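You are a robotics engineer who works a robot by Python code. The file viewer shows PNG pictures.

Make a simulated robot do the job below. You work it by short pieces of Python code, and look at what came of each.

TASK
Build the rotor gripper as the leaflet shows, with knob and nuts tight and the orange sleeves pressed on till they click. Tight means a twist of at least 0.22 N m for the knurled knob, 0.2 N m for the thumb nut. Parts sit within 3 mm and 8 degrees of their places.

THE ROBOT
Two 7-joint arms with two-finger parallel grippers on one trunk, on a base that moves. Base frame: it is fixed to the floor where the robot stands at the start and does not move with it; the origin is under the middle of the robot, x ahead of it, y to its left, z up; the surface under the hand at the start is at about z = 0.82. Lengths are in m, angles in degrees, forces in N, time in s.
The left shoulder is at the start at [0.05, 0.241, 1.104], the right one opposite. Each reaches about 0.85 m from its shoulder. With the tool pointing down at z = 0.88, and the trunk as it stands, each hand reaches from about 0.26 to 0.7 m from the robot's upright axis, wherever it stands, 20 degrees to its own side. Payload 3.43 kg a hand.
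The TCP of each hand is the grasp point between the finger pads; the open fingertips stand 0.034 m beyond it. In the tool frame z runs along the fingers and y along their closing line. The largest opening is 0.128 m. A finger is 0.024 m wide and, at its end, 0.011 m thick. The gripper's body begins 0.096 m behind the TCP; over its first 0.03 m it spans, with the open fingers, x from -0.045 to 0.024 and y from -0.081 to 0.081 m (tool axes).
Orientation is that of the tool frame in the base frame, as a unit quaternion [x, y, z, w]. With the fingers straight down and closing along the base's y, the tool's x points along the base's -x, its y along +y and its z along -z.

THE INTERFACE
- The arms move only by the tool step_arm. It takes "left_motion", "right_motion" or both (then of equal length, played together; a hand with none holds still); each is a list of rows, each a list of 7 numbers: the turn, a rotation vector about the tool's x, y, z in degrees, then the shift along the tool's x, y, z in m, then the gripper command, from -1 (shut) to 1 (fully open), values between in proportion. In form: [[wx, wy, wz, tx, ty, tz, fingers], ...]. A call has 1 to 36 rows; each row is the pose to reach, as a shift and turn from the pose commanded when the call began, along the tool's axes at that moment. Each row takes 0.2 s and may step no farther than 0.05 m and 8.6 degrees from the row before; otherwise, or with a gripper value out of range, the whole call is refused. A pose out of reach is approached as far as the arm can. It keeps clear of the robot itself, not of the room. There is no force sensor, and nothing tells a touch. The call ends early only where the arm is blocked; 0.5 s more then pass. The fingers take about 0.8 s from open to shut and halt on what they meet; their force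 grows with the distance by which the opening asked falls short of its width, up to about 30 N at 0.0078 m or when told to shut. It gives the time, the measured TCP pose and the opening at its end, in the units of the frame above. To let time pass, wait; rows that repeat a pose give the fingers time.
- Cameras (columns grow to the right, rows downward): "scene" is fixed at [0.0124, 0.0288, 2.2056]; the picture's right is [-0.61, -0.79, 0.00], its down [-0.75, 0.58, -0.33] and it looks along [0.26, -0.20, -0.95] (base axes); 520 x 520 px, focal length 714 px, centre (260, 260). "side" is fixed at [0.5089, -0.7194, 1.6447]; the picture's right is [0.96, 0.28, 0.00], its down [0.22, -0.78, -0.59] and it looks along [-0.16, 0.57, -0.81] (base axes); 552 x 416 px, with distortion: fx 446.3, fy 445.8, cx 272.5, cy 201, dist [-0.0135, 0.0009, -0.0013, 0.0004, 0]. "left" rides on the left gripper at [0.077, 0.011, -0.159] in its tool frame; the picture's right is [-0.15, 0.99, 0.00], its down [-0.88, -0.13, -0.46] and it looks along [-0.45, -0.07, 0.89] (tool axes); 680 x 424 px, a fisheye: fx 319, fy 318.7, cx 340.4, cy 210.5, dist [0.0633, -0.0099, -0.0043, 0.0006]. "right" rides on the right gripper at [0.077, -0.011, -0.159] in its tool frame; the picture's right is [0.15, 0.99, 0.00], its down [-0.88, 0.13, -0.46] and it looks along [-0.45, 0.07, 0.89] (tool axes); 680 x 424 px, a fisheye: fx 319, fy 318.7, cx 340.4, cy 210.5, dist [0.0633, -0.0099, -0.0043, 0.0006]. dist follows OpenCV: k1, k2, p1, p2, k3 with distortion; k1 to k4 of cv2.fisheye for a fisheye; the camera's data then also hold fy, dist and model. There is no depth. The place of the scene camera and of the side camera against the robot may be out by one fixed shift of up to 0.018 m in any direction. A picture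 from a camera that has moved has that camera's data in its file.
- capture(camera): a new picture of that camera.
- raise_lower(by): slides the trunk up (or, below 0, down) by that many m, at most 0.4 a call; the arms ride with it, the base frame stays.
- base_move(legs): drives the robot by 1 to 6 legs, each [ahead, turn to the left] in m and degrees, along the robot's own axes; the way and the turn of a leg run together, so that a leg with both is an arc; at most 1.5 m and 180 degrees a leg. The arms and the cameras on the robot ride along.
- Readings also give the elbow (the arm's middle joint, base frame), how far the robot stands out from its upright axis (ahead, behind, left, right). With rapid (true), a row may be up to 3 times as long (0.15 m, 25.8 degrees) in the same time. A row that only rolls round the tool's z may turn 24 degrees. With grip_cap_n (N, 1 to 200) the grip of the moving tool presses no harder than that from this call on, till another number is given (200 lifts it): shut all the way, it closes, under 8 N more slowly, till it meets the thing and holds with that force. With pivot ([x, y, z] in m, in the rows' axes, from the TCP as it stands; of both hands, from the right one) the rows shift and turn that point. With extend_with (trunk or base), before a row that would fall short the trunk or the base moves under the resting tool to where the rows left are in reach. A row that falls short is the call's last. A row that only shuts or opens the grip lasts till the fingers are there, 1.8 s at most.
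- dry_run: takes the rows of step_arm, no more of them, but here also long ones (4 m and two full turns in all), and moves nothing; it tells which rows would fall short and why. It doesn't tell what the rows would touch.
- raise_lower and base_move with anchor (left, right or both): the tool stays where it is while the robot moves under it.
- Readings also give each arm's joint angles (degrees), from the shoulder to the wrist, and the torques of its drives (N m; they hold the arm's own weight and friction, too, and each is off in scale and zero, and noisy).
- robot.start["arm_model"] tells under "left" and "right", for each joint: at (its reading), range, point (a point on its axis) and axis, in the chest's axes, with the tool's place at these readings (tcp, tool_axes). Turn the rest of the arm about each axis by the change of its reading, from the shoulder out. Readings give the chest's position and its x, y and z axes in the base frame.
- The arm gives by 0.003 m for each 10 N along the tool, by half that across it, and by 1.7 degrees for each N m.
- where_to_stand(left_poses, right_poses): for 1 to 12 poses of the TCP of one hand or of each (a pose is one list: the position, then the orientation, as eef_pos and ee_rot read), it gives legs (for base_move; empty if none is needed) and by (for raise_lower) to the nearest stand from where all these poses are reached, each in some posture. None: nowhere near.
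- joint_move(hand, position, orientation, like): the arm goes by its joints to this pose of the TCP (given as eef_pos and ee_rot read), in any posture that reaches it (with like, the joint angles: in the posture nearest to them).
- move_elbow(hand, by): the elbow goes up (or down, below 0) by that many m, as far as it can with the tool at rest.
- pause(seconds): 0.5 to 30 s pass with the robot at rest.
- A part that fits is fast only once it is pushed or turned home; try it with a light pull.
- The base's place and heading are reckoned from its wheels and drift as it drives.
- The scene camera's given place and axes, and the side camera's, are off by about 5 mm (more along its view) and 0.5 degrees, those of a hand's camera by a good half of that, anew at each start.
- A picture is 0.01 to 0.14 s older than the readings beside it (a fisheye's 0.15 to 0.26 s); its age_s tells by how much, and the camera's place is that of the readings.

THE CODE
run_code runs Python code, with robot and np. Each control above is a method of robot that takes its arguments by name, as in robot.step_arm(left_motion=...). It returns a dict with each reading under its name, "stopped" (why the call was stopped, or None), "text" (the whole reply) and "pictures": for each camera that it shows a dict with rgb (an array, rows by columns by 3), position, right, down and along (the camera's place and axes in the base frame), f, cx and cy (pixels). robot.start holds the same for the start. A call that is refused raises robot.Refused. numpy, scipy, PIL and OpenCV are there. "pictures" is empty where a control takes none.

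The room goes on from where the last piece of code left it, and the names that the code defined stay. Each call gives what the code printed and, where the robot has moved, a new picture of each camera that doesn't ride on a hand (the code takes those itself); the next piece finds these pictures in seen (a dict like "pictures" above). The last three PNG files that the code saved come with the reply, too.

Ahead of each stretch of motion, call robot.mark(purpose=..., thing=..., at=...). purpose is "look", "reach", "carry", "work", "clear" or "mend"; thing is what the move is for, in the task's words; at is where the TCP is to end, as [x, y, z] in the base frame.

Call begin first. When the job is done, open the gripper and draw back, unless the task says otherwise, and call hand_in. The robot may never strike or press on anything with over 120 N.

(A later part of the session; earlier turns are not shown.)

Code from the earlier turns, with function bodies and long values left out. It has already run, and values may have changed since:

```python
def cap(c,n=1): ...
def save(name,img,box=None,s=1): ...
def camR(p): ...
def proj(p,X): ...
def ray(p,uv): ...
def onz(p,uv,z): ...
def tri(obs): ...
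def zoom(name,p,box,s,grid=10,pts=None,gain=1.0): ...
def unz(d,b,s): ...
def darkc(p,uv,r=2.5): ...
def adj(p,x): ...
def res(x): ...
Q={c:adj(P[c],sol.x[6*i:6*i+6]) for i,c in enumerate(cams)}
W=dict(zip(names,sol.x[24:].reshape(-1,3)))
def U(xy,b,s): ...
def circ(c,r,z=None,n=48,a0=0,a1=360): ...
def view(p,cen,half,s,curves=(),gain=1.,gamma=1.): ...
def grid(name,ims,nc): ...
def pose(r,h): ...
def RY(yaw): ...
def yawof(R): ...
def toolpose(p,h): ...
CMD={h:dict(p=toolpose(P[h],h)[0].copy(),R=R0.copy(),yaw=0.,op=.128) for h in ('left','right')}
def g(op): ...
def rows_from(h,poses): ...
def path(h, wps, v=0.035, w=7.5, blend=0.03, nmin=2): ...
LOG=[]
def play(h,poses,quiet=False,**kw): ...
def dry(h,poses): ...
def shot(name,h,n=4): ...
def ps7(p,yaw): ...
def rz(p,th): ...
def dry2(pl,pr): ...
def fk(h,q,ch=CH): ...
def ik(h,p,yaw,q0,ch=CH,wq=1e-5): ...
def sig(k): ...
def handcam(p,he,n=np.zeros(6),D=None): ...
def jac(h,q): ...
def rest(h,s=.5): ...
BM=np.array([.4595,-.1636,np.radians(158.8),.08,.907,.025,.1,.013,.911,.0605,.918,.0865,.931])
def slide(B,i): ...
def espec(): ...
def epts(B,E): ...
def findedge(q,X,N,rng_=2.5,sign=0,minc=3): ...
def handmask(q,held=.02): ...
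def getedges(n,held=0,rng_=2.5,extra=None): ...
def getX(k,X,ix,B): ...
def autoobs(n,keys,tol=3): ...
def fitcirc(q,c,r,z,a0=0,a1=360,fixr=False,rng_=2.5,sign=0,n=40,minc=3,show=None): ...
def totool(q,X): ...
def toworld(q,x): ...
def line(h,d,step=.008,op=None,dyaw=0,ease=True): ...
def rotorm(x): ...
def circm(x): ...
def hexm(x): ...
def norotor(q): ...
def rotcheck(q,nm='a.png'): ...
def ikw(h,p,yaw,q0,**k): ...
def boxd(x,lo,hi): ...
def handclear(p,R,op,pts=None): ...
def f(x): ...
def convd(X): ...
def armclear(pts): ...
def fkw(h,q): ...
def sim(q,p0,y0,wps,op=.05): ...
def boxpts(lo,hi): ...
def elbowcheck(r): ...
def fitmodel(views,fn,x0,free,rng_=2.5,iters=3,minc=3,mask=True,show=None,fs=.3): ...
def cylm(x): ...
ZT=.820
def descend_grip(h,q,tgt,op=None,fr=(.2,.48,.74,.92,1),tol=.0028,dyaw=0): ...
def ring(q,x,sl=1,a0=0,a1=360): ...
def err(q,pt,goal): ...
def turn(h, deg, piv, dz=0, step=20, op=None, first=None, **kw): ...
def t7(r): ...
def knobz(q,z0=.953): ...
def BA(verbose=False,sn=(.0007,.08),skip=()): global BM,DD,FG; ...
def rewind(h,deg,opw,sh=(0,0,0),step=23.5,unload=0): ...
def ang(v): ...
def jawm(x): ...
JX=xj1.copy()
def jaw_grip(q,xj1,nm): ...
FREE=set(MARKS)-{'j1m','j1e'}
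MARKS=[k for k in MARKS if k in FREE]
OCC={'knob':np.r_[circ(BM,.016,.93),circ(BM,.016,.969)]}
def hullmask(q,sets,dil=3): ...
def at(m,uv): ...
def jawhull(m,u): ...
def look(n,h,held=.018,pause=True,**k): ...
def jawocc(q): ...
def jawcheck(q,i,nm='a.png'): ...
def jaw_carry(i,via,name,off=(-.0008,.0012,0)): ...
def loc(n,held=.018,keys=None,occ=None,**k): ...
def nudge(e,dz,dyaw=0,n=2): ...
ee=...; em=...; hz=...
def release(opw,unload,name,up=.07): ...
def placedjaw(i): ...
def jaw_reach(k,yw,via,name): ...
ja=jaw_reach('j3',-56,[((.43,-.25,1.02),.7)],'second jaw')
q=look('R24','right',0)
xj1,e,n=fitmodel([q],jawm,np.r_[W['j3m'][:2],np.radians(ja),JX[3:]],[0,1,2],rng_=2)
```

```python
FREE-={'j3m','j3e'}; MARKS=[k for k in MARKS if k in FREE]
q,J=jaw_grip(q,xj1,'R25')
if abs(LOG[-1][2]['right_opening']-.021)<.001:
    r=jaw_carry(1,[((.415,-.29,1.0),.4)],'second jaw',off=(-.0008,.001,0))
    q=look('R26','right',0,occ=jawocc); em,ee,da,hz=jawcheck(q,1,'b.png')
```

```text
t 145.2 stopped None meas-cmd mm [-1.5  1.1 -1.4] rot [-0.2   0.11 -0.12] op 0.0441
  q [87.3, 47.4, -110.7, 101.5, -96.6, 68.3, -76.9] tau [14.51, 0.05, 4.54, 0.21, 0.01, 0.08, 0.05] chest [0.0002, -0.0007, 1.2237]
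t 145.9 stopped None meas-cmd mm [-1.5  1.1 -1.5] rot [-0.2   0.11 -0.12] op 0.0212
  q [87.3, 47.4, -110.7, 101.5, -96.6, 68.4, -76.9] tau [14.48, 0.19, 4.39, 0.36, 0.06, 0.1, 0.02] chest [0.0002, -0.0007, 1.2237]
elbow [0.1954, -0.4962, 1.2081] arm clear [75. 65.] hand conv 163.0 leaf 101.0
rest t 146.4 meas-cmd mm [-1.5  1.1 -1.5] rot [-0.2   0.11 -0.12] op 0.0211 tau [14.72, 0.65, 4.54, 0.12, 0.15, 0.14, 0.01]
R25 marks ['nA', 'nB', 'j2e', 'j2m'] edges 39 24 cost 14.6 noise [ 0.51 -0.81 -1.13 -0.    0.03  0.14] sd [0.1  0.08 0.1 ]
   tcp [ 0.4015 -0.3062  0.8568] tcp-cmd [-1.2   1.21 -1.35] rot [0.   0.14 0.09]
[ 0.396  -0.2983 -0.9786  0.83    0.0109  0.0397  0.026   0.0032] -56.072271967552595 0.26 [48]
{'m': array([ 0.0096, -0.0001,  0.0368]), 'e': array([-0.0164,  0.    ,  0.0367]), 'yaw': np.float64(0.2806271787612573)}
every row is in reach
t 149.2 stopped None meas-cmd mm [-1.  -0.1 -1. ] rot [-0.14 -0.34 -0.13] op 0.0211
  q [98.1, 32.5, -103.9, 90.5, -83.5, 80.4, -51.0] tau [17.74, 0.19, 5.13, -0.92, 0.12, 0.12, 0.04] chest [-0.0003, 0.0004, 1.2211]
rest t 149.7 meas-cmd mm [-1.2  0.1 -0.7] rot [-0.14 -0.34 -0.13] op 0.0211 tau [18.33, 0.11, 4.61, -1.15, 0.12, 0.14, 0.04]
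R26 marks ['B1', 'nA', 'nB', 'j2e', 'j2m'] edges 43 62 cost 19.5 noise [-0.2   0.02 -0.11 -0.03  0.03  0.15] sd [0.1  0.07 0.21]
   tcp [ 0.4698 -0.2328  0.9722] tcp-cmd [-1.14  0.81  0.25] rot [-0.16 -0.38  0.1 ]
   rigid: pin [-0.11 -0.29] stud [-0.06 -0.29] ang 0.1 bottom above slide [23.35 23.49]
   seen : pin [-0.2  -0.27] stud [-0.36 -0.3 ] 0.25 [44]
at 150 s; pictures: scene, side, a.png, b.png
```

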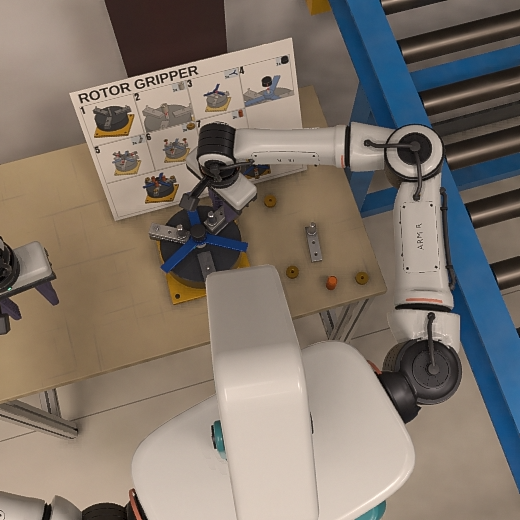

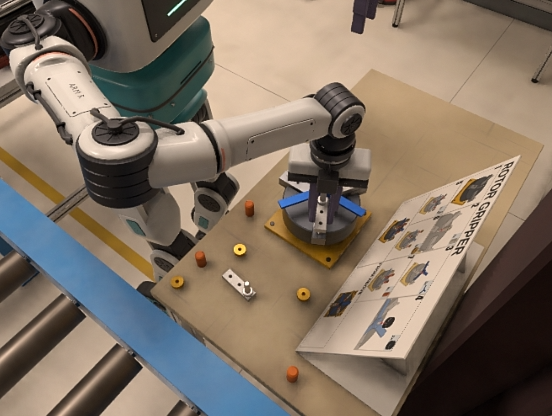

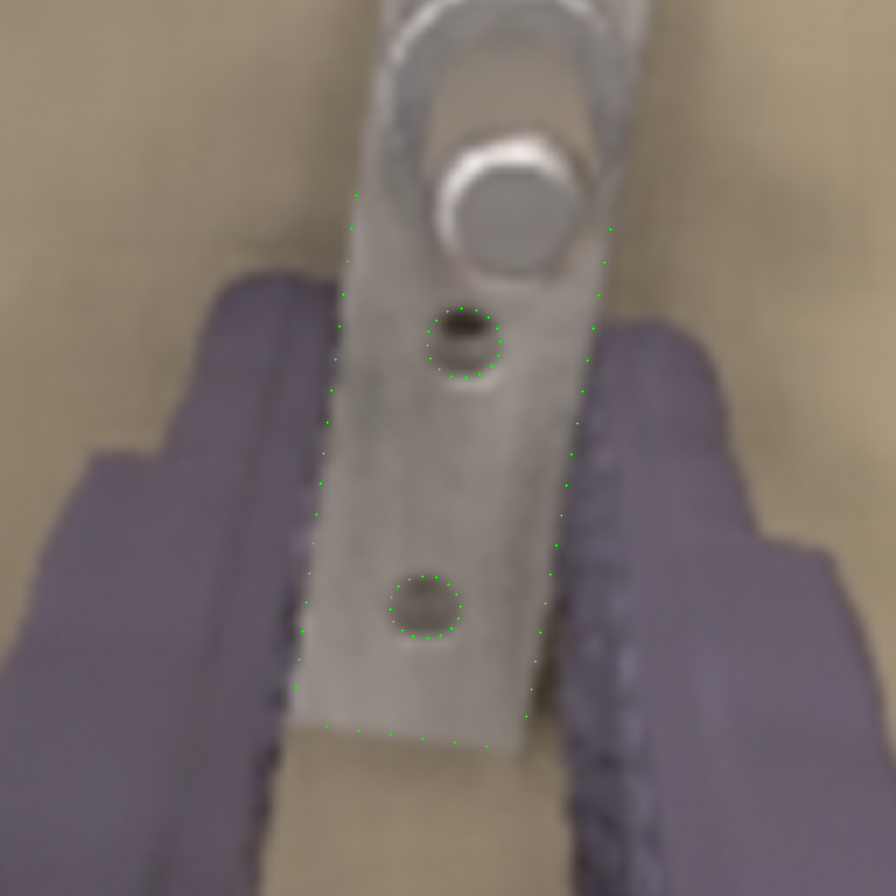

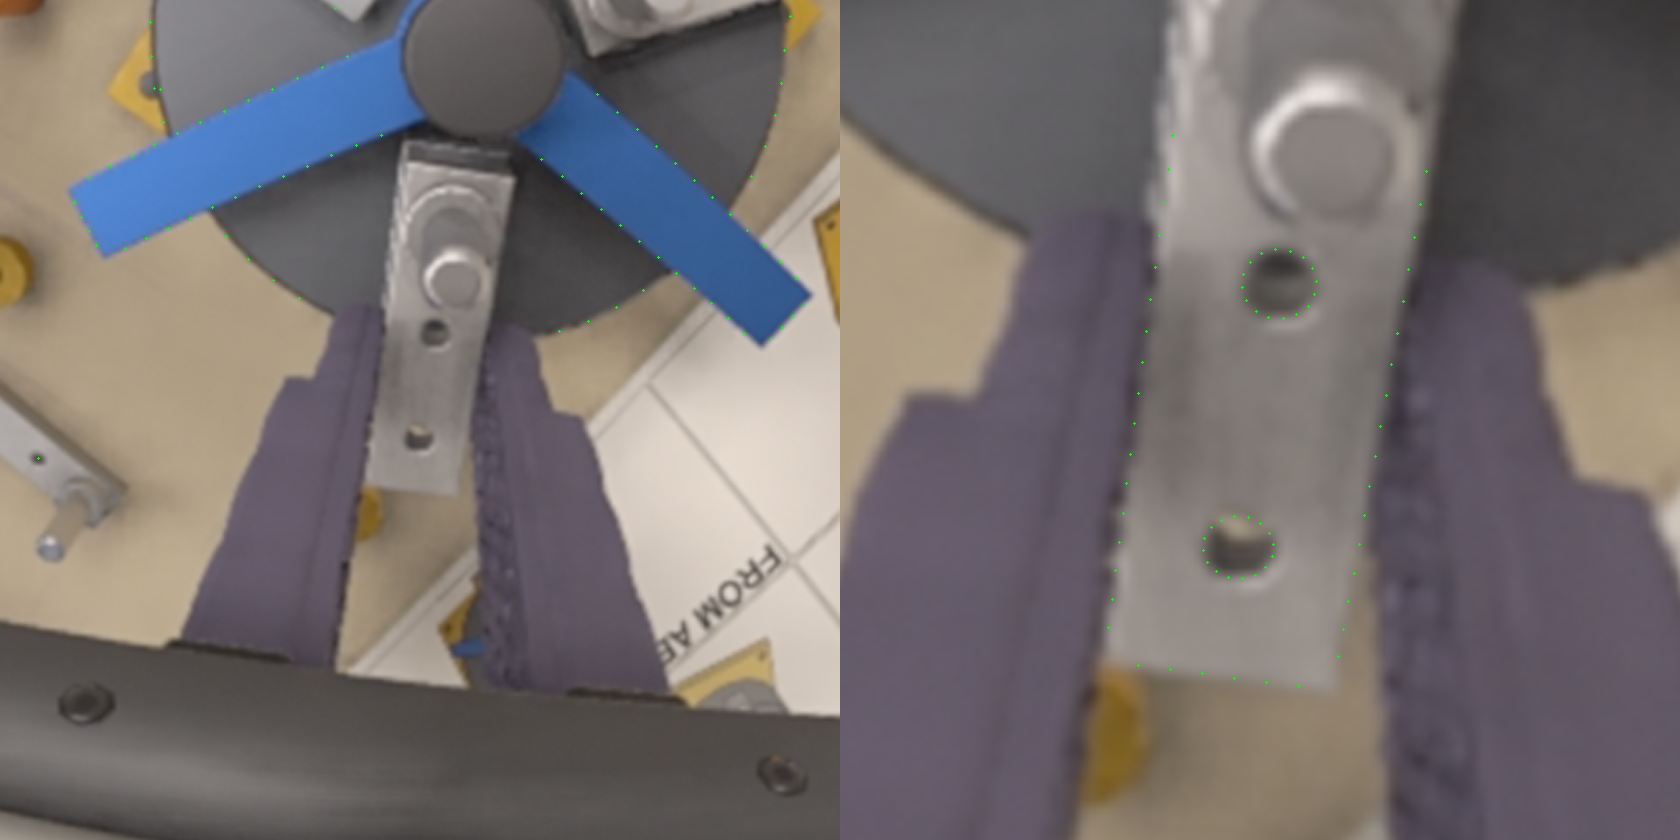

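```python
def jaw_seat(i,tag,em,ee,da,hz):
    for k,goal in enumerate((.016,.003,-.0015)):
        e=ee if k==0 else em*.7
        r=nudge(e,hz-goal,-da if k==0 else 0,(5,5,3)[k])
        q=look(tag+str(k),'right',0,occ=jawocc); em,ee,da,hz=jawcheck(q,i)
        if k<2 and hz>goal+.0014: print('RESISTANCE'); break
    return q,em,ee,da,hz
q,em,ee,da,hz=jaw_seat(1,'R27',em,ee+[-.0001,0],da,hz)
```

```text
t 151.0 stopped None meas-cmd mm [-0.5 -0.2 -0.2] rot [-0.22 -0.26 -0.03] op 0.0211
  q [97.4, 32.3, -104.2, 90.3, -84.1, 79.7, -50.9] tau [17.73, -0.03, 4.88, -1.2, 0.1, 0.11, -0.02] chest [-0.0004, 0.0004, 1.2211]
rest t 151.5 meas-cmd mm [-0.5 -0.3 -0.2] rot [-0.14 -0.34 -0.03] op 0.0211 tau [18.24, 0.25, 4.77, -1.12, 0.02, 0.09, -0.01]
R270 marks ['nA', 'nB', 'j2e', 'j2m'] edges 46 61 cost 17.4 noise [ 0.24 -0.47  0.16  0.01 -0.05  0.07] sd [0.09 0.07 0.2 ]
   tcp [ 0.4707 -0.2326  0.9652] tcp-cmd [-0.43  0.73  0.64] rot [-0.17 -0.33  0.19]
   rigid: pin [ 0.73 -0.09] stud [ 0.77 -0.08] ang 0.09 bottom above slide [16.32 16.46]
   seen : pin [ 0.62 -0.07] stud [ 0.47 -0.1 ] 0.2 [46]
t 152.8 stopped None meas-cmd mm [-1.3 -0.2 -0.4] rot [-0.14 -0.34 -0.03] op 0.0211
  q [96.0, 32.3, -104.8, 90.3, -85.3, 78.4, -50.7] tau [17.79, -0.21, 4.7, -1.13, 0.0, 0.09, 0.04] chest [-0.0003, 0.0004, 1.2211]
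rest t 153.3 meas-cmd mm [-1.3 -0.2 -0.3] rot [-0.14 -0.34 -0.03] op 0.0211 tau [18.19, 0.08, 4.93, -1.03, 0.11, 0.12, -0.03]
R271 marks ['nA', 'nB', 'j2e', 'j2m'] edges 42 61 cost 15.5 noise [ 1.3   0.83 -1.16  0.03 -0.01  0.17] sd [0.08 0.06 0.18]
   tcp [ 0.4697 -0.2328  0.9511] tcp-cmd [-0.88  0.45 -0.11] rot [-0.18 -0.37  0.19]
   rigid: pin [-0.21 -0.32] stud [-0.17 -0.31] ang 0.09 bottom above slide [2.17 2.32]
   seen : pin [-0.41 -0.13] stud [-0.67 -0.17] 0.6 [36]
t 154.1 stopped None meas-cmd mm [-0.3  0.3  2.1] rot [ 0.02 -0.32 -0.03] op 0.0211
  q [95.7, 32.2, -104.7, 90.1, -85.3, 78.2, -51.0] tau [15.08, -0.03, 4.34, -0.91, 0.15, -0.22, -0.01] chest [-0.0007, 0.0004, 1.2212]
rest t 154.6 meas-cmd mm [-0.3  0.3  2. ] rot [ 0.02 -0.32 -0.03] op 0.0211 tau [15.57, -0.42, 4.38, -0.87, 0.01, -0.13, 0.02]
R272 marks ['nA', 'nB', 'j2e', 'j2m'] edges 47 61 cost 16.6 noise [ 0.31 -0.6  -0.26 -0.03  0.02  0.13] sd [0.07 0.06 0.18]
   tcp [ 0.4701 -0.2324  0.9494] tcp-cmd [-0.62  0.61  2.  ] rot [ 0.08 -0.3   0.22]
   rigid: pin [0.15 0.23] stud [0.21 0.23] ang 0.13 bottom above slide [0.59 0.61]
   seen : pin [-0.06  0.33] stud [-0.32  0.29] 0.47 [45]
at 155 s; pictures: scene, side, a.png
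```

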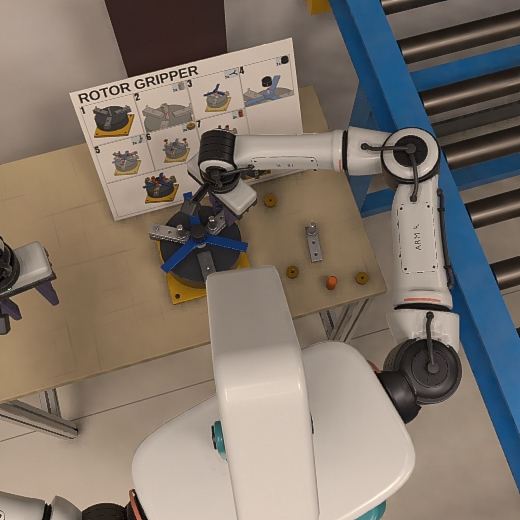

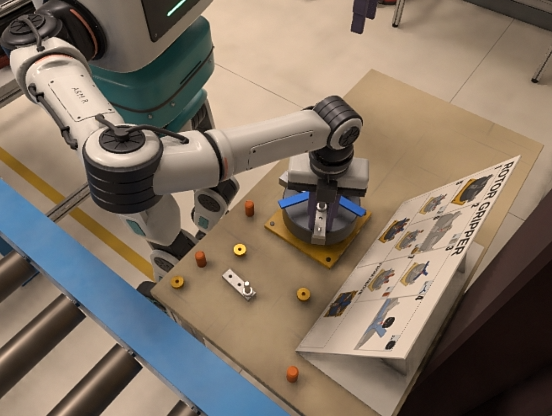

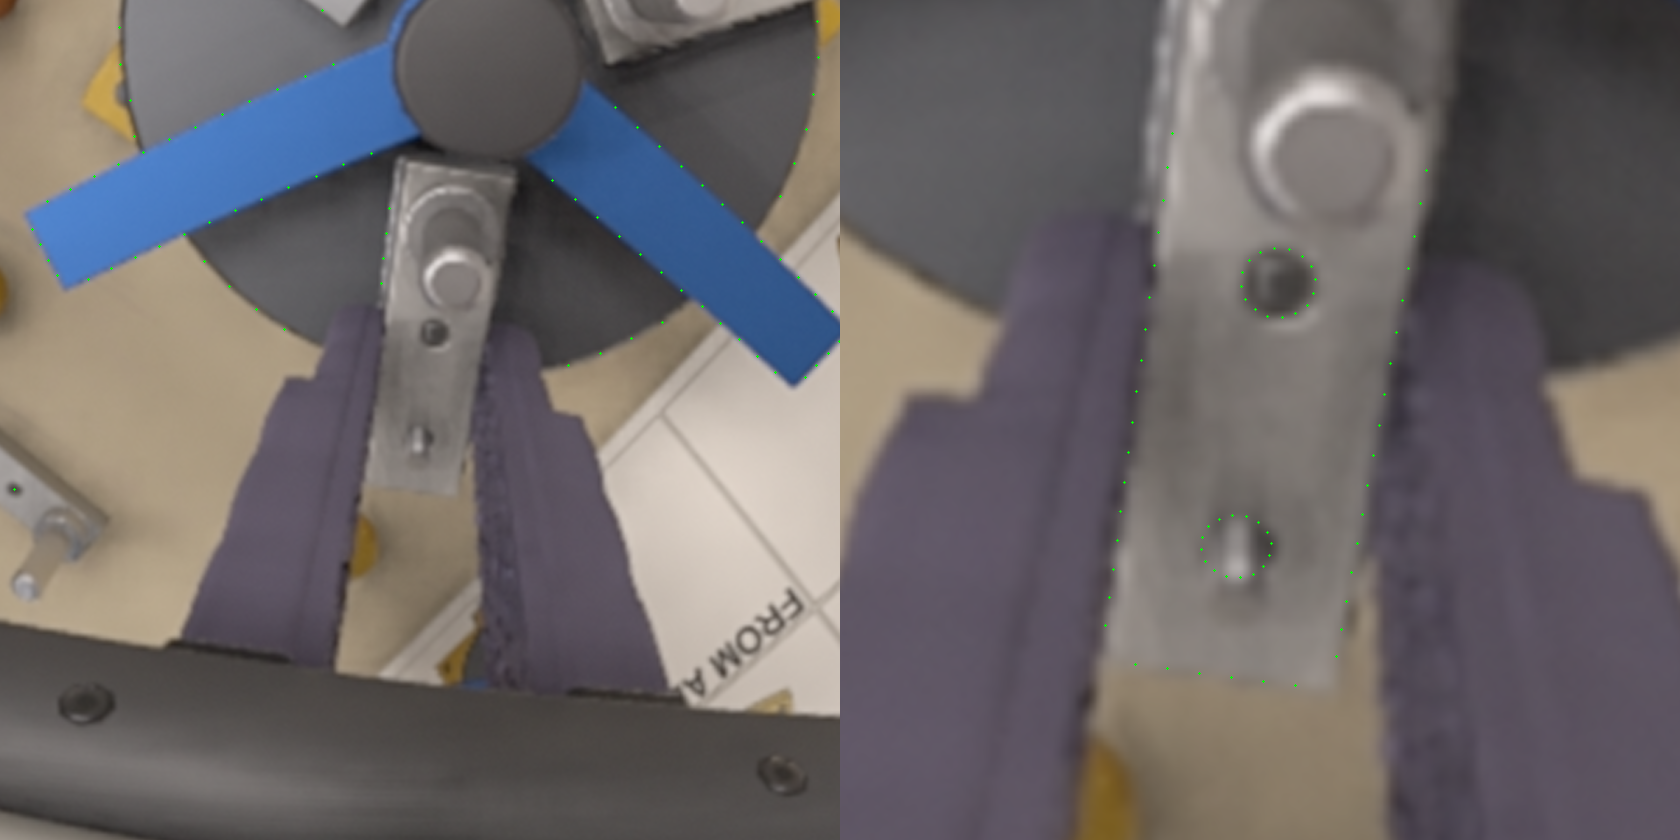

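```python
r=release(.044,.002,'second jaw',.05); placedjaw(1)
ja=jaw_reach('j2',-28,[((.41,-.30,1.0),.6)],'third jaw')
q=look('R28','right',0)
xj1,e,n=fitmodel([q],jawm,np.r_[W['j2m'][:2],np.radians(ja),JX[3:]],[0,1,2],rng_=2); print(xj1,np.degrees(xj1[2]),e,n)
grid('b.png',[view(q,W['j2m'],200,2.4,[],gamma=.7),view(q,W['j2m'],68,7,[jawm(xj1)[0]],gamma=.7)],2)
```

```text
every row is in reach
t 160.0 stopped None meas-cmd mm [-1.3  1.  -0.7] rot [-0.08 -0.33 -0.03] op 0.0443
  q [91.1, 64.5, -111.6, 116.8, -99.5, 71.4, -107.2] tau [11.59, -0.31, 4.67, 0.02, 0.06, 0.12, 0.04] chest [-0.0001, -0.0008, 1.2268]
elbow [0.1176, -0.5376, 1.2227] arm clear [89. 55.] hand conv 90.0 leaf 161.0
rest t 160.5 meas-cmd mm [-1.1  1.1 -0.5] rot [-0.08 -0.33 -0.03] op 0.0443 tau [11.9, 0.29, 4.36, 0.16, 0.11, 0.17, -0.02]
R28 marks ['B1', 'nA', 'nB', 'j2e', 'j2m'] edges 11 20 cost 11.8 noise [ 0.61 -0.2  -0.68 -0.1   0.02 -0.06] sd [0.2  0.15 0.31]
   tcp [ 0.333  -0.3549  0.8877] tcp-cmd [-1.03  0.37 -0.34] rot [-0.29 -0.25 -0.01]
[ 0.3423 -0.36    2.6499  0.83    0.0109  0.0397  0.026   0.0032] 151.82633200753585 0.26 [65]
at 161 s; pictures: scene, side, b.png
```

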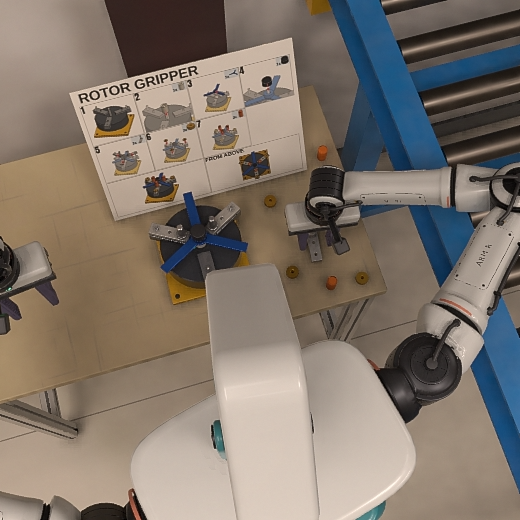

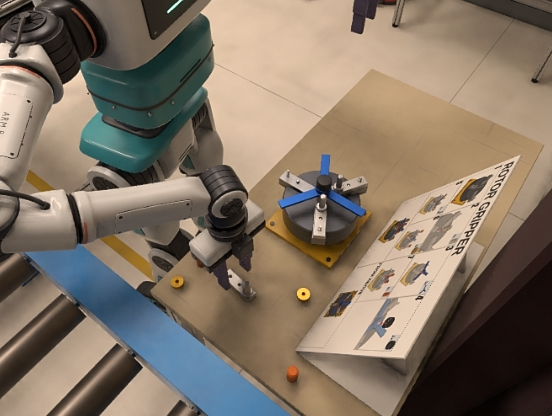

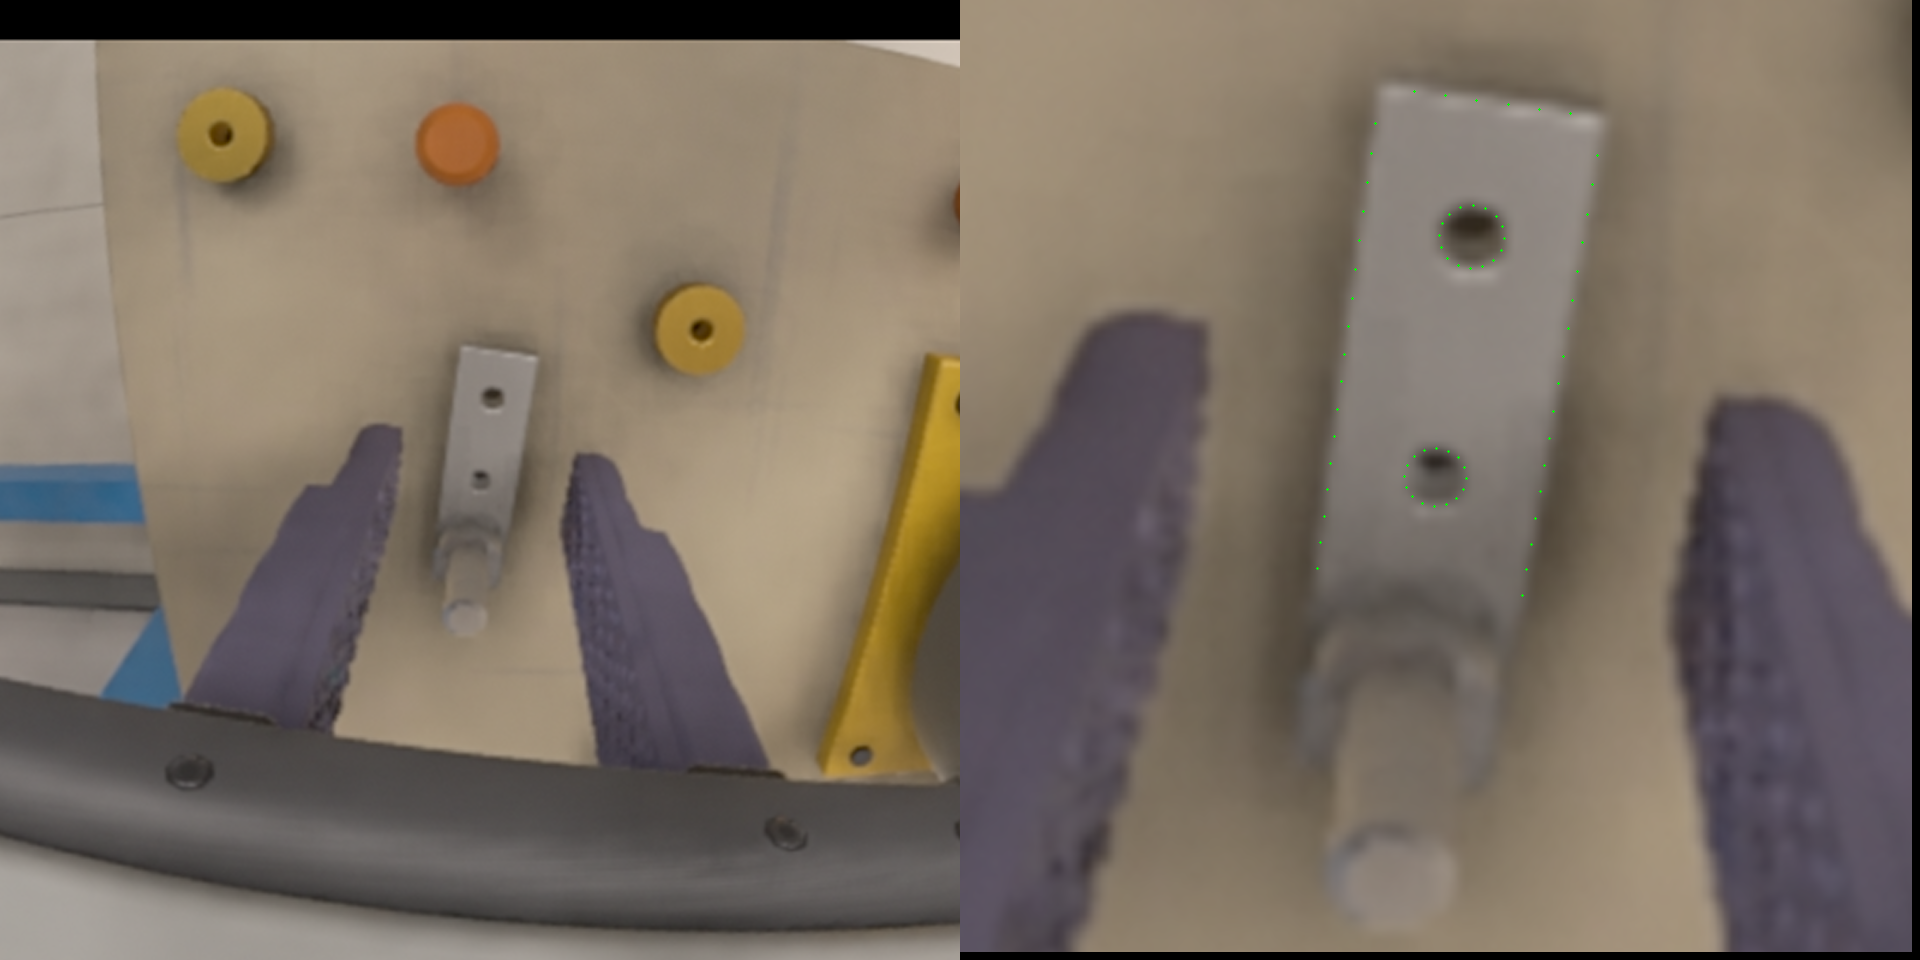

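```python
FREE-={'j2m','j2e'}; MARKS=[k for k in MARKS if k in FREE]
q,J=jaw_grip(q,xj1,'R29')
if abs(LOG[-1][2]['right_opening']-.021)<.001:
    r=jaw_carry(0,[((.35,-.30,1.015),.4)],'third jaw',off=(-.0006,.001,0))
    q=look('R30','right',0,occ=jawocc); em,ee,da,hz=jawcheck(q,0,'b.png')
```

```text
t 162.0 stopped None meas-cmd mm [-0.5  0.5 -0.7] rot [-0.17 -0.19 -0.07] op 0.0443
  q [87.1, 62.8, -112.8, 114.2, -102.6, 67.6, -106.8] tau [11.51, 0.42, 4.27, 0.94, 0.06, 0.04, -0.02] chest [-0.0001, -0.0007, 1.2268]
t 162.9 stopped None meas-cmd mm [-0.5  0.4 -0.8] rot [-0.08 -0.33 -0.07] op 0.0209
  q [87.1, 62.8, -112.8, 114.2, -102.7, 67.5, -106.8] tau [11.69, 0.34, 4.15, 0.74, 0.08, 0.08, 0.02] chest [-0.0001, -0.0008, 1.2268]
elbow [0.1248, -0.5344, 1.2088] arm clear [77. 37.] hand conv 90.0 leaf 158.0
rest t 163.4 meas-cmd mm [-0.5  0.4 -0.8] rot [-0.08 -0.33 -0.07] op 0.0209 tau [11.48, 0.22, 4.25, 1.04, 0.05, 0.14, 0.05]
R29 marks ['B1', 'nA', 'nB'] edges 2 7 cost 1.7 noise [ 0.52  0.14 -1.38 -0.02 -0.   -0.07] sd [0.14 0.12 0.24]
   tcp [ 0.3335 -0.3555  0.8559] tcp-cmd [-1.08  0.18 -0.94] rot [-0.26 -0.2  -0.07]
[ 0.3421 -0.3601  2.6548  0.83    0.0109  0.0397  0.026   0.0032] 152.11089398499843 0.24 [41]
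{'m': array([-0.0095,  0.0001,  0.0359]), 'e': array([ 0.0165, -0.    ,  0.0358]), 'yaw': np.float64(180.34994673897583)}
every row is in reach
t 167.1 stopped None meas-cmd mm [-0.5  1.  -2.1] rot [ 0.2  -0.16 -0.06] op 0.0209
  q [97.8, 26.3, -102.3, 106.4, -85.8, 79.4, -88.7] tau [16.64, 0.28, 4.65, -0.73, 0.06, 0.13, 0.03] chest [0.0001, 0.0003, 1.2239]
rest t 167.6 meas-cmd mm [-0.5  0.8 -1.8] rot [ 0.2  -0.16 -0.06] op 0.0209 tau [16.12, 0.42, 4.82, -1.1, 0.07, 0.14, 0.02]
R30 marks ['B1', 'B2', 'nA', 'nB', 'nC'] edges 9 20 cost 4.6 noise [-0.4  -0.05 -0.74 -0.   -0.11  0.13] sd [0.23 0.16 0.24]
   tcp [ 0.3935 -0.1391  0.9703] tcp-cmd [-1.62  0.71 -0.74] rot [ 0.19 -0.2   0.08]
   rigid: pin [-0.89 -0.16] stud [-0.91 -0.19] ang 0.08 bottom above slide [22.32 22.4 ]
   seen : pin [-1.   -0.26] stud [-0.97 -0.18] 0.22 [40]
at 168 s; pictures: scene, side, a.png, b.png
```

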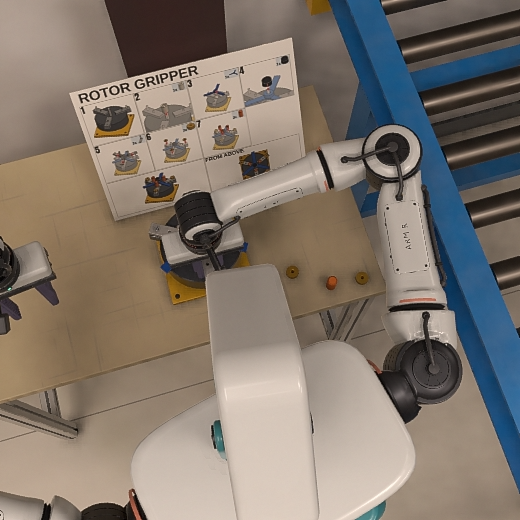

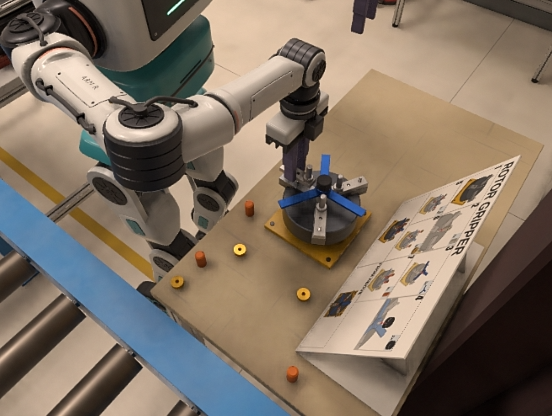

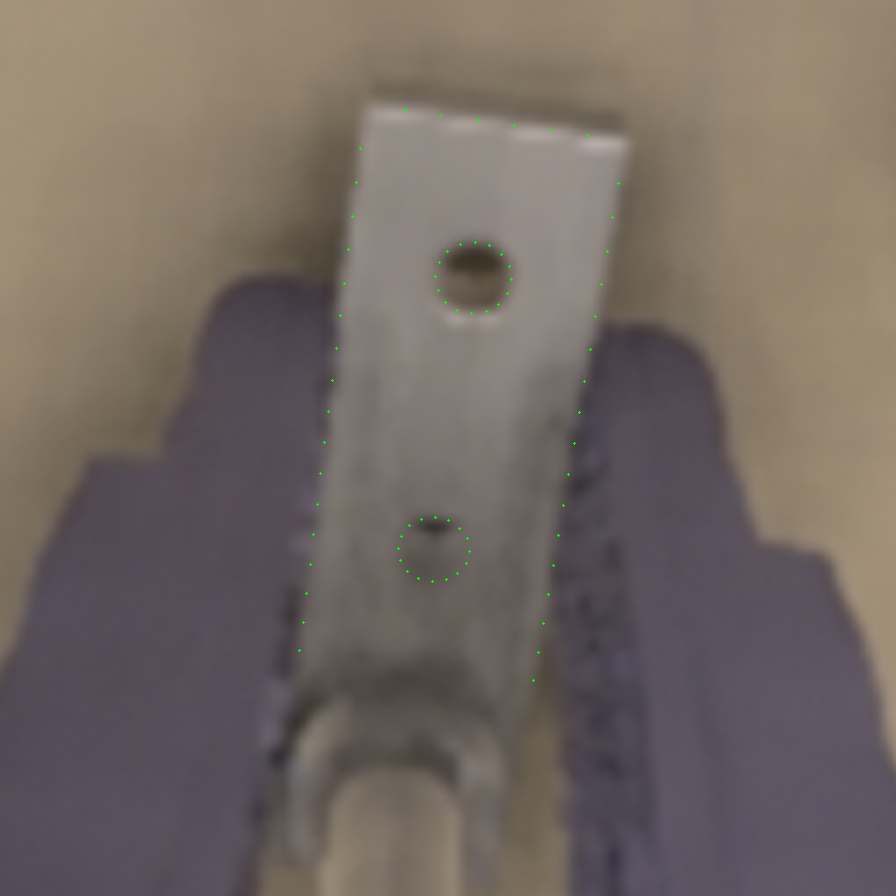

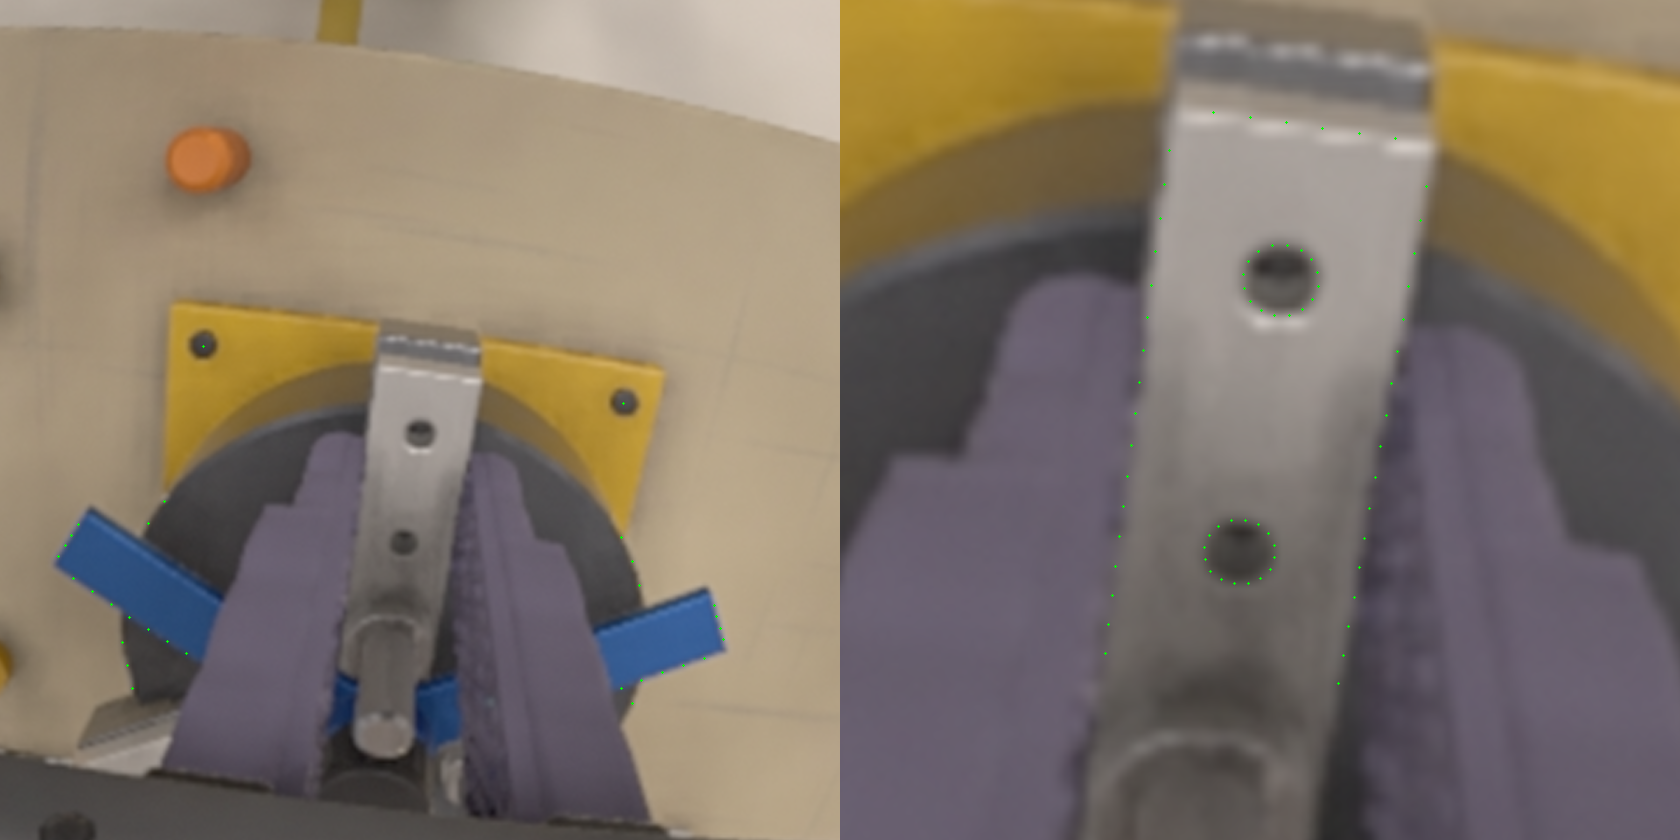

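```python
r=nudge(ee,hz-(BM[12]-BM[8])-.0012,-da)
q=look('R31','right',0,occ=jawocc); em,ee,da,hz=jawcheck(q,0)
if np.linalg.norm(ee)<.0007:
    q,em,ee,da,hz=jaw_seat(0,'R32',em,ee,da,hz)
```

```text
t 168.1 stopped None meas-cmd mm [-1.6  0.4 -0.4] rot [ 0.2  -0.16  0.02] op 0.0209
  q [97.7, 26.4, -102.4, 106.3, -85.9, 79.3, -88.9] tau [15.89, -0.44, 4.77, -0.56, -0.05, 0.13, 0.06] chest [-0.0, 0.0002, 1.2239]
rest t 168.6 meas-cmd mm [-1.8  0.6 -0.6] rot [ 0.09 -0.13  0.16] op 0.0209 tau [15.86, -0.05, 4.91, -0.86, 0.07, 0.16, 0.02]
R31 marks ['B1', 'B2', 'nA', 'nB', 'nC'] edges 9 20 cost 4.2 noise [-0.58  0.72 -0.8  -0.02 -0.03  0.14] sd [0.2  0.15 0.24]
   tcp [ 0.3942 -0.1395  0.9692] tcp-cmd [-1.84  0.06  0.17] rot [ 0.19 -0.25  0.13]
   rigid: pin [-0.17 -0.62] stud [-0.18 -0.64] ang 0.05 bottom above slide [21.24 21.3 ]
   seen : pin [-0.29 -0.73] stud [-0.26 -0.66] 0.24 [40]
t 170.0 stopped None meas-cmd mm [-1.5  0.8 -0.7] rot [ 0.09 -0.13  0.21] op 0.0209
  q [97.1, 26.1, -102.7, 106.1, -86.6, 78.9, -88.7] tau [15.8, -0.26, 4.76, -1.01, -0.02, 0.05, 0.04] chest [-0.0, 0.0002, 1.2239]
rest t 170.5 meas-cmd mm [-1.5  0.8 -0.8] rot [ 0.09 -0.13  0.21] op 0.0209 tau [16.35, 0.12, 4.84, -0.71, 0.08, 0.15, -0.04]
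R320 marks ['B1', 'B2', 'nA', 'nB', 'nC'] edges 8 20 cost 4.0 noise [-0.64 -0.28 -0.97  0.04 -0.04 -0.02] sd [0.2  0.16 0.24]
   tcp [ 0.3944 -0.1384  0.9632] tcp-cmd [-1.77  0.57 -0.55] rot [ 0.12 -0.22  0.16]
   rigid: pin [0.06 0.49] stud [0.06 0.48] ang 0.03 bottom above slide [15.25 15.31]
   seen : pin [-0.15  0.38] stud [-0.1  0.5] 0.22 [40]
t 171.9 stopped None meas-cmd mm [-2.3  0.6  0.7] rot [ 0.11 -0.02  0.21] op 0.0209
  q [95.8, 25.9, -103.6, 105.8, -87.9, 77.9, -88.7] tau [16.26, 0.41, 4.93, -1.64, -0.32, 0.09, -0.03] chest [-0.0002, 0.0003, 1.2239]
rest t 172.4 meas-cmd mm [-2.3  0.5  0.7] rot [ 0.23 -0.04  0.21] op 0.0209 tau [16.75, 0.66, 4.82, -1.84, -0.61, 0.18, -0.01]
R321 marks ['B1', 'B2', 'nA', 'nB', 'nC'] edges 8 19 cost 6.0 noise [ 0.02  0.03  0.53  0.01 -0.13  0.02] sd [0.21 0.15 0.23]
   tcp [ 0.3943 -0.1388  0.951 ] tcp-cmd [-1.85  0.53 -0.47] rot [ 0.18 -0.1   0.18]
   rigid: pin [-0.15  0.14] stud [-0.15  0.12] ang 0.05 bottom above slide [3.02 3.15]
   seen : pin [-0.02  0.02] stud [-0.01  0.05] 0.49 [37]
t 173.1 stopped None meas-cmd mm [-1.2  0.1  0.9] rot [ 0.18 -0.27  0.21] op 0.0209
  q [95.5, 25.9, -103.7, 105.9, -88.5, 77.6, -88.4] tau [14.75, 0.46, 3.1, -1.83, -0.96, -0.09, 0.03] chest [-0.0006, 0.0002, 1.2226]
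rest t 173.6 meas-cmd mm [-1.2  0.2  0.9] rot [ 0.07 -0.25  0.21] op 0.0209 tau [14.43, 0.29, 3.69, -2.45, -0.78, 0.01, -0.01]
R322 marks ['B1', 'B2', 'nA', 'nB', 'nC'] edges 8 18 cost 6.3 noise [-1.03  0.41  0.06  0.05 -0.1   0.07] sd [0.21 0.15 0.23]
   tcp [ 0.3942 -0.1386  0.9487] tcp-cmd [-2.04  0.83  1.74] rot [-0.01 -0.4   0.1 ]
   rigid: pin [-0.04  0.22] stud [-0.04  0.23] ang -0.03 bottom above slide [0.71 0.68]
   seen : pin [-0.27  0.1 ] stud [-0.23  0.19] 0.56 [32]
at 174 s; pictures: scene, side, a.png
```

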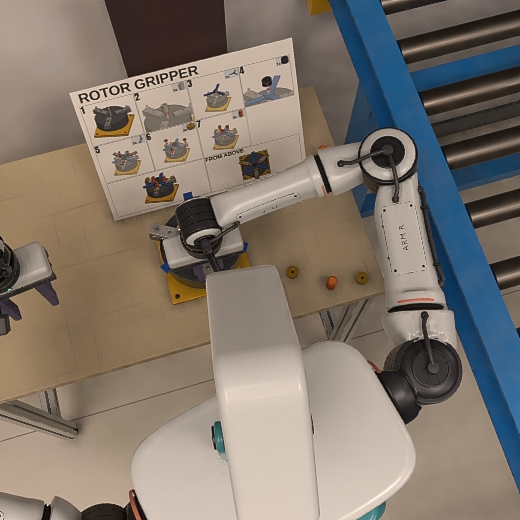

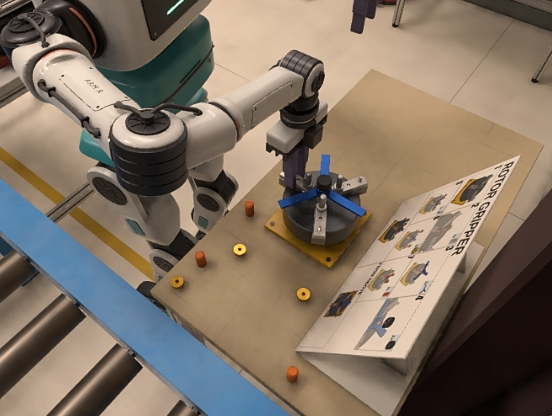

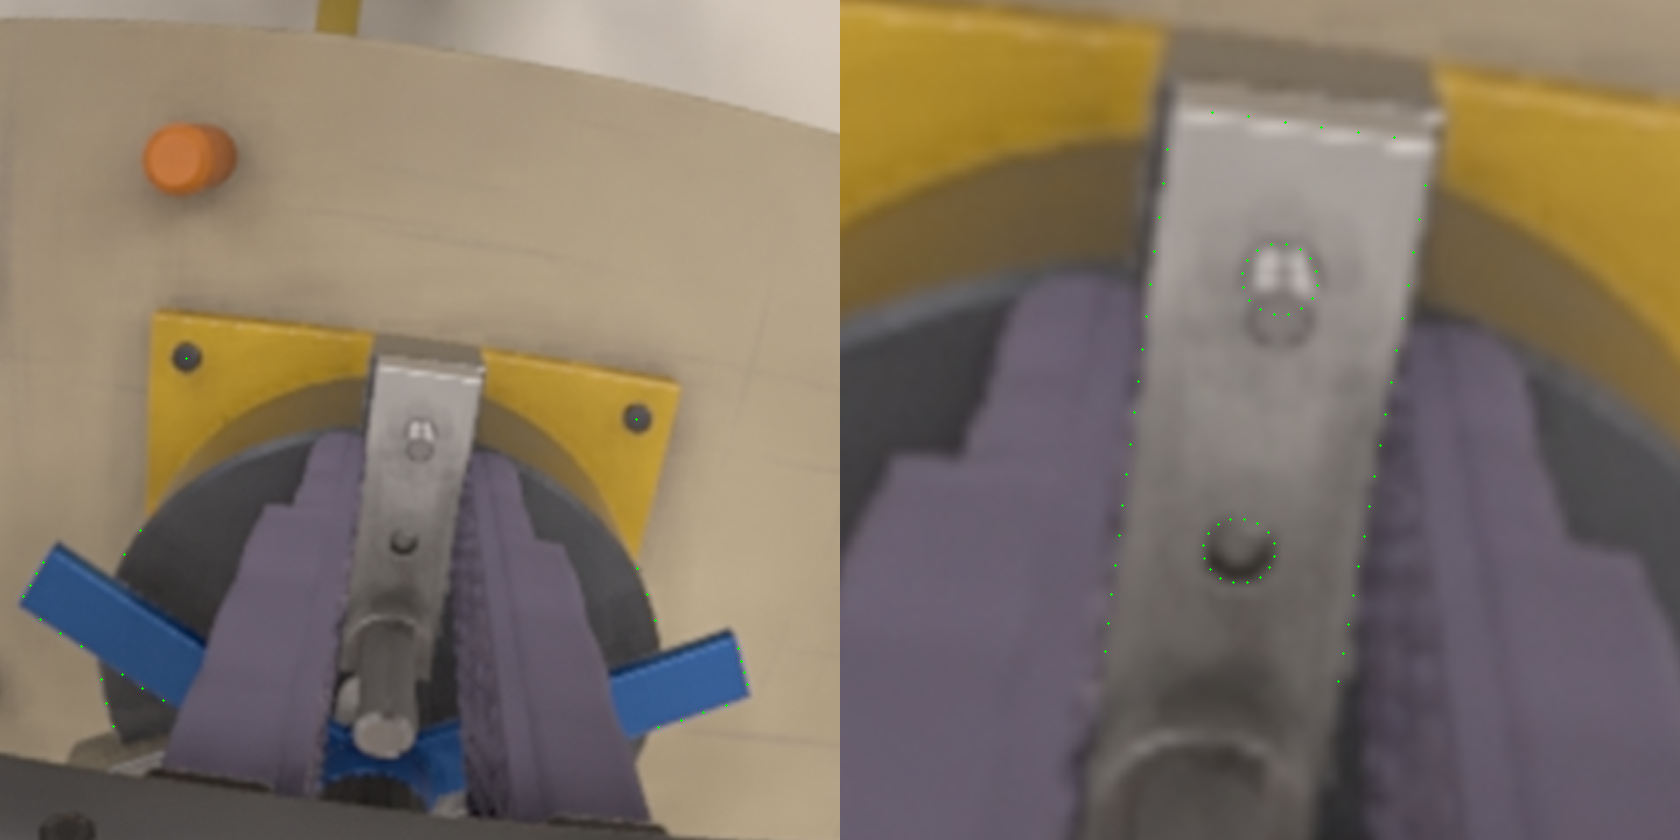

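```python
def reach(xy,z,yw,via,name,op,zfin,off=(-.0008,.0003,0),check=True):
    y0=CMD['right']['yaw']
    robot.mark(purpose='reach',thing=name,at=[float(xy[0]),float(xy[1]),zfin])
    t=np.r_[xy[:2],z]-off
    ps=path('right',[(np.array(p),y0+(yw-y0)*f,op) for p,f in via]+[(t+[0,0,.085],yw,op),(t+[0,0,.03],yw,op)],v=.035,blend=.05)
    ps+=[(t+[0,0,dz],yw,op) for dz in (.016,.006,0)]
    d=robot.dry_run(right_motion=rows_from('right',ps+[(np.r_[t[:2],zfin-.003],yw,op)]))['text']; print(d)
    assert 'every row' in d
    r=play('right',ps); elbowcheck(r); return r
r=release(.046,.002,'third jaw',.045); placedjaw(0)
r=reach(W['nB'],.888,15,[((.345,-.225,.995),.6)],'first thumb nut',.046,.8575)
q=look('R33','right',0)
def nutm(x):  # x,y,ztop,zbot,r,rhole
    X,N,S=cylm(x); a=np.radians(np.arange(0,360,22.5)); n=np.stack([np.cos(a),np.sin(a),0*a],1)
    return np.r_[X,np.array([x[0],x[1],x[2]+.0003])+n*x[5]],np.r_[N,n],np.r_[S,[0]*len(a)]
vs=[q]+[Q[k] for k in('R24','R28','L1','L3','side0','R2','right0','R26','R17')]
NX,e,n=fitmodel(vs,nutm,[*W['nB'][:2],.834,.825,.013,.003],range(6),minc=4,rng_=1.8); print(NX,e,n)
xn,e,n=fitmodel([q],nutm,NX,[0,1,4,5],minc=4); print(xn,e,n)
grid('a.png',[view(v_,W['nB']-[0,0,.005],h_,300/h_,[nutm(NX)[0],circ(NX,.007,ZT,n=12)],gamma=.7) for v_,h_ in ((q,30),(Q['L3'],20),(Q['side0'],12),(Q['R17'],24),(Q['R26'],20),(Q['L17'],14))],3)
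```

```text
every row is in reach
t 178.5 stopped None meas-cmd mm [-1.1  1.2 -1.1] rot [ 0.03 -0.23  0.06] op 0.0459
  q [91.2, 56.5, -111.6, 123.7, -101.4, 72.5, -135.3] tau [11.45, -0.17, 4.1, 0.25, 0.02, 0.13, -0.01] chest [0.0001, 0.0, 1.2197]
elbow [0.1541, -0.5226, 1.2169] arm clear [90. 72.] hand conv 137.0 leaf 186.0
rest t 179.0 meas-cmd mm [-1.   1.3 -0.8] rot [ 0.03 -0.23  0.06] op 0.0459 tau [12.41, 0.44, 3.87, 0.9, 0.07, 0.18, 0.02]
R33 marks ['nB'] edges 0 0 cost 0.2 noise [-0.54 -0.34 -0.22 -0.    0.   -0.  ] sd [0.46 0.26 1.17]
   tcp [ 0.3172 -0.2852  0.8883] tcp-cmd [-2.23  0.52  0.27] rot [-0.04 -0.32  0.07]
[ 0.3188 -0.2855  0.8336  0.8241  0.0125  0.0031] 0.37 [59, 55, 56, 59, 57, 47, 63, 54, 60, 64]
[ 0.3188 -0.2854  0.8336  0.8241  0.0126  0.0032] 0.29 [59]
at 179 s; pictures: scene, side, a.png
```

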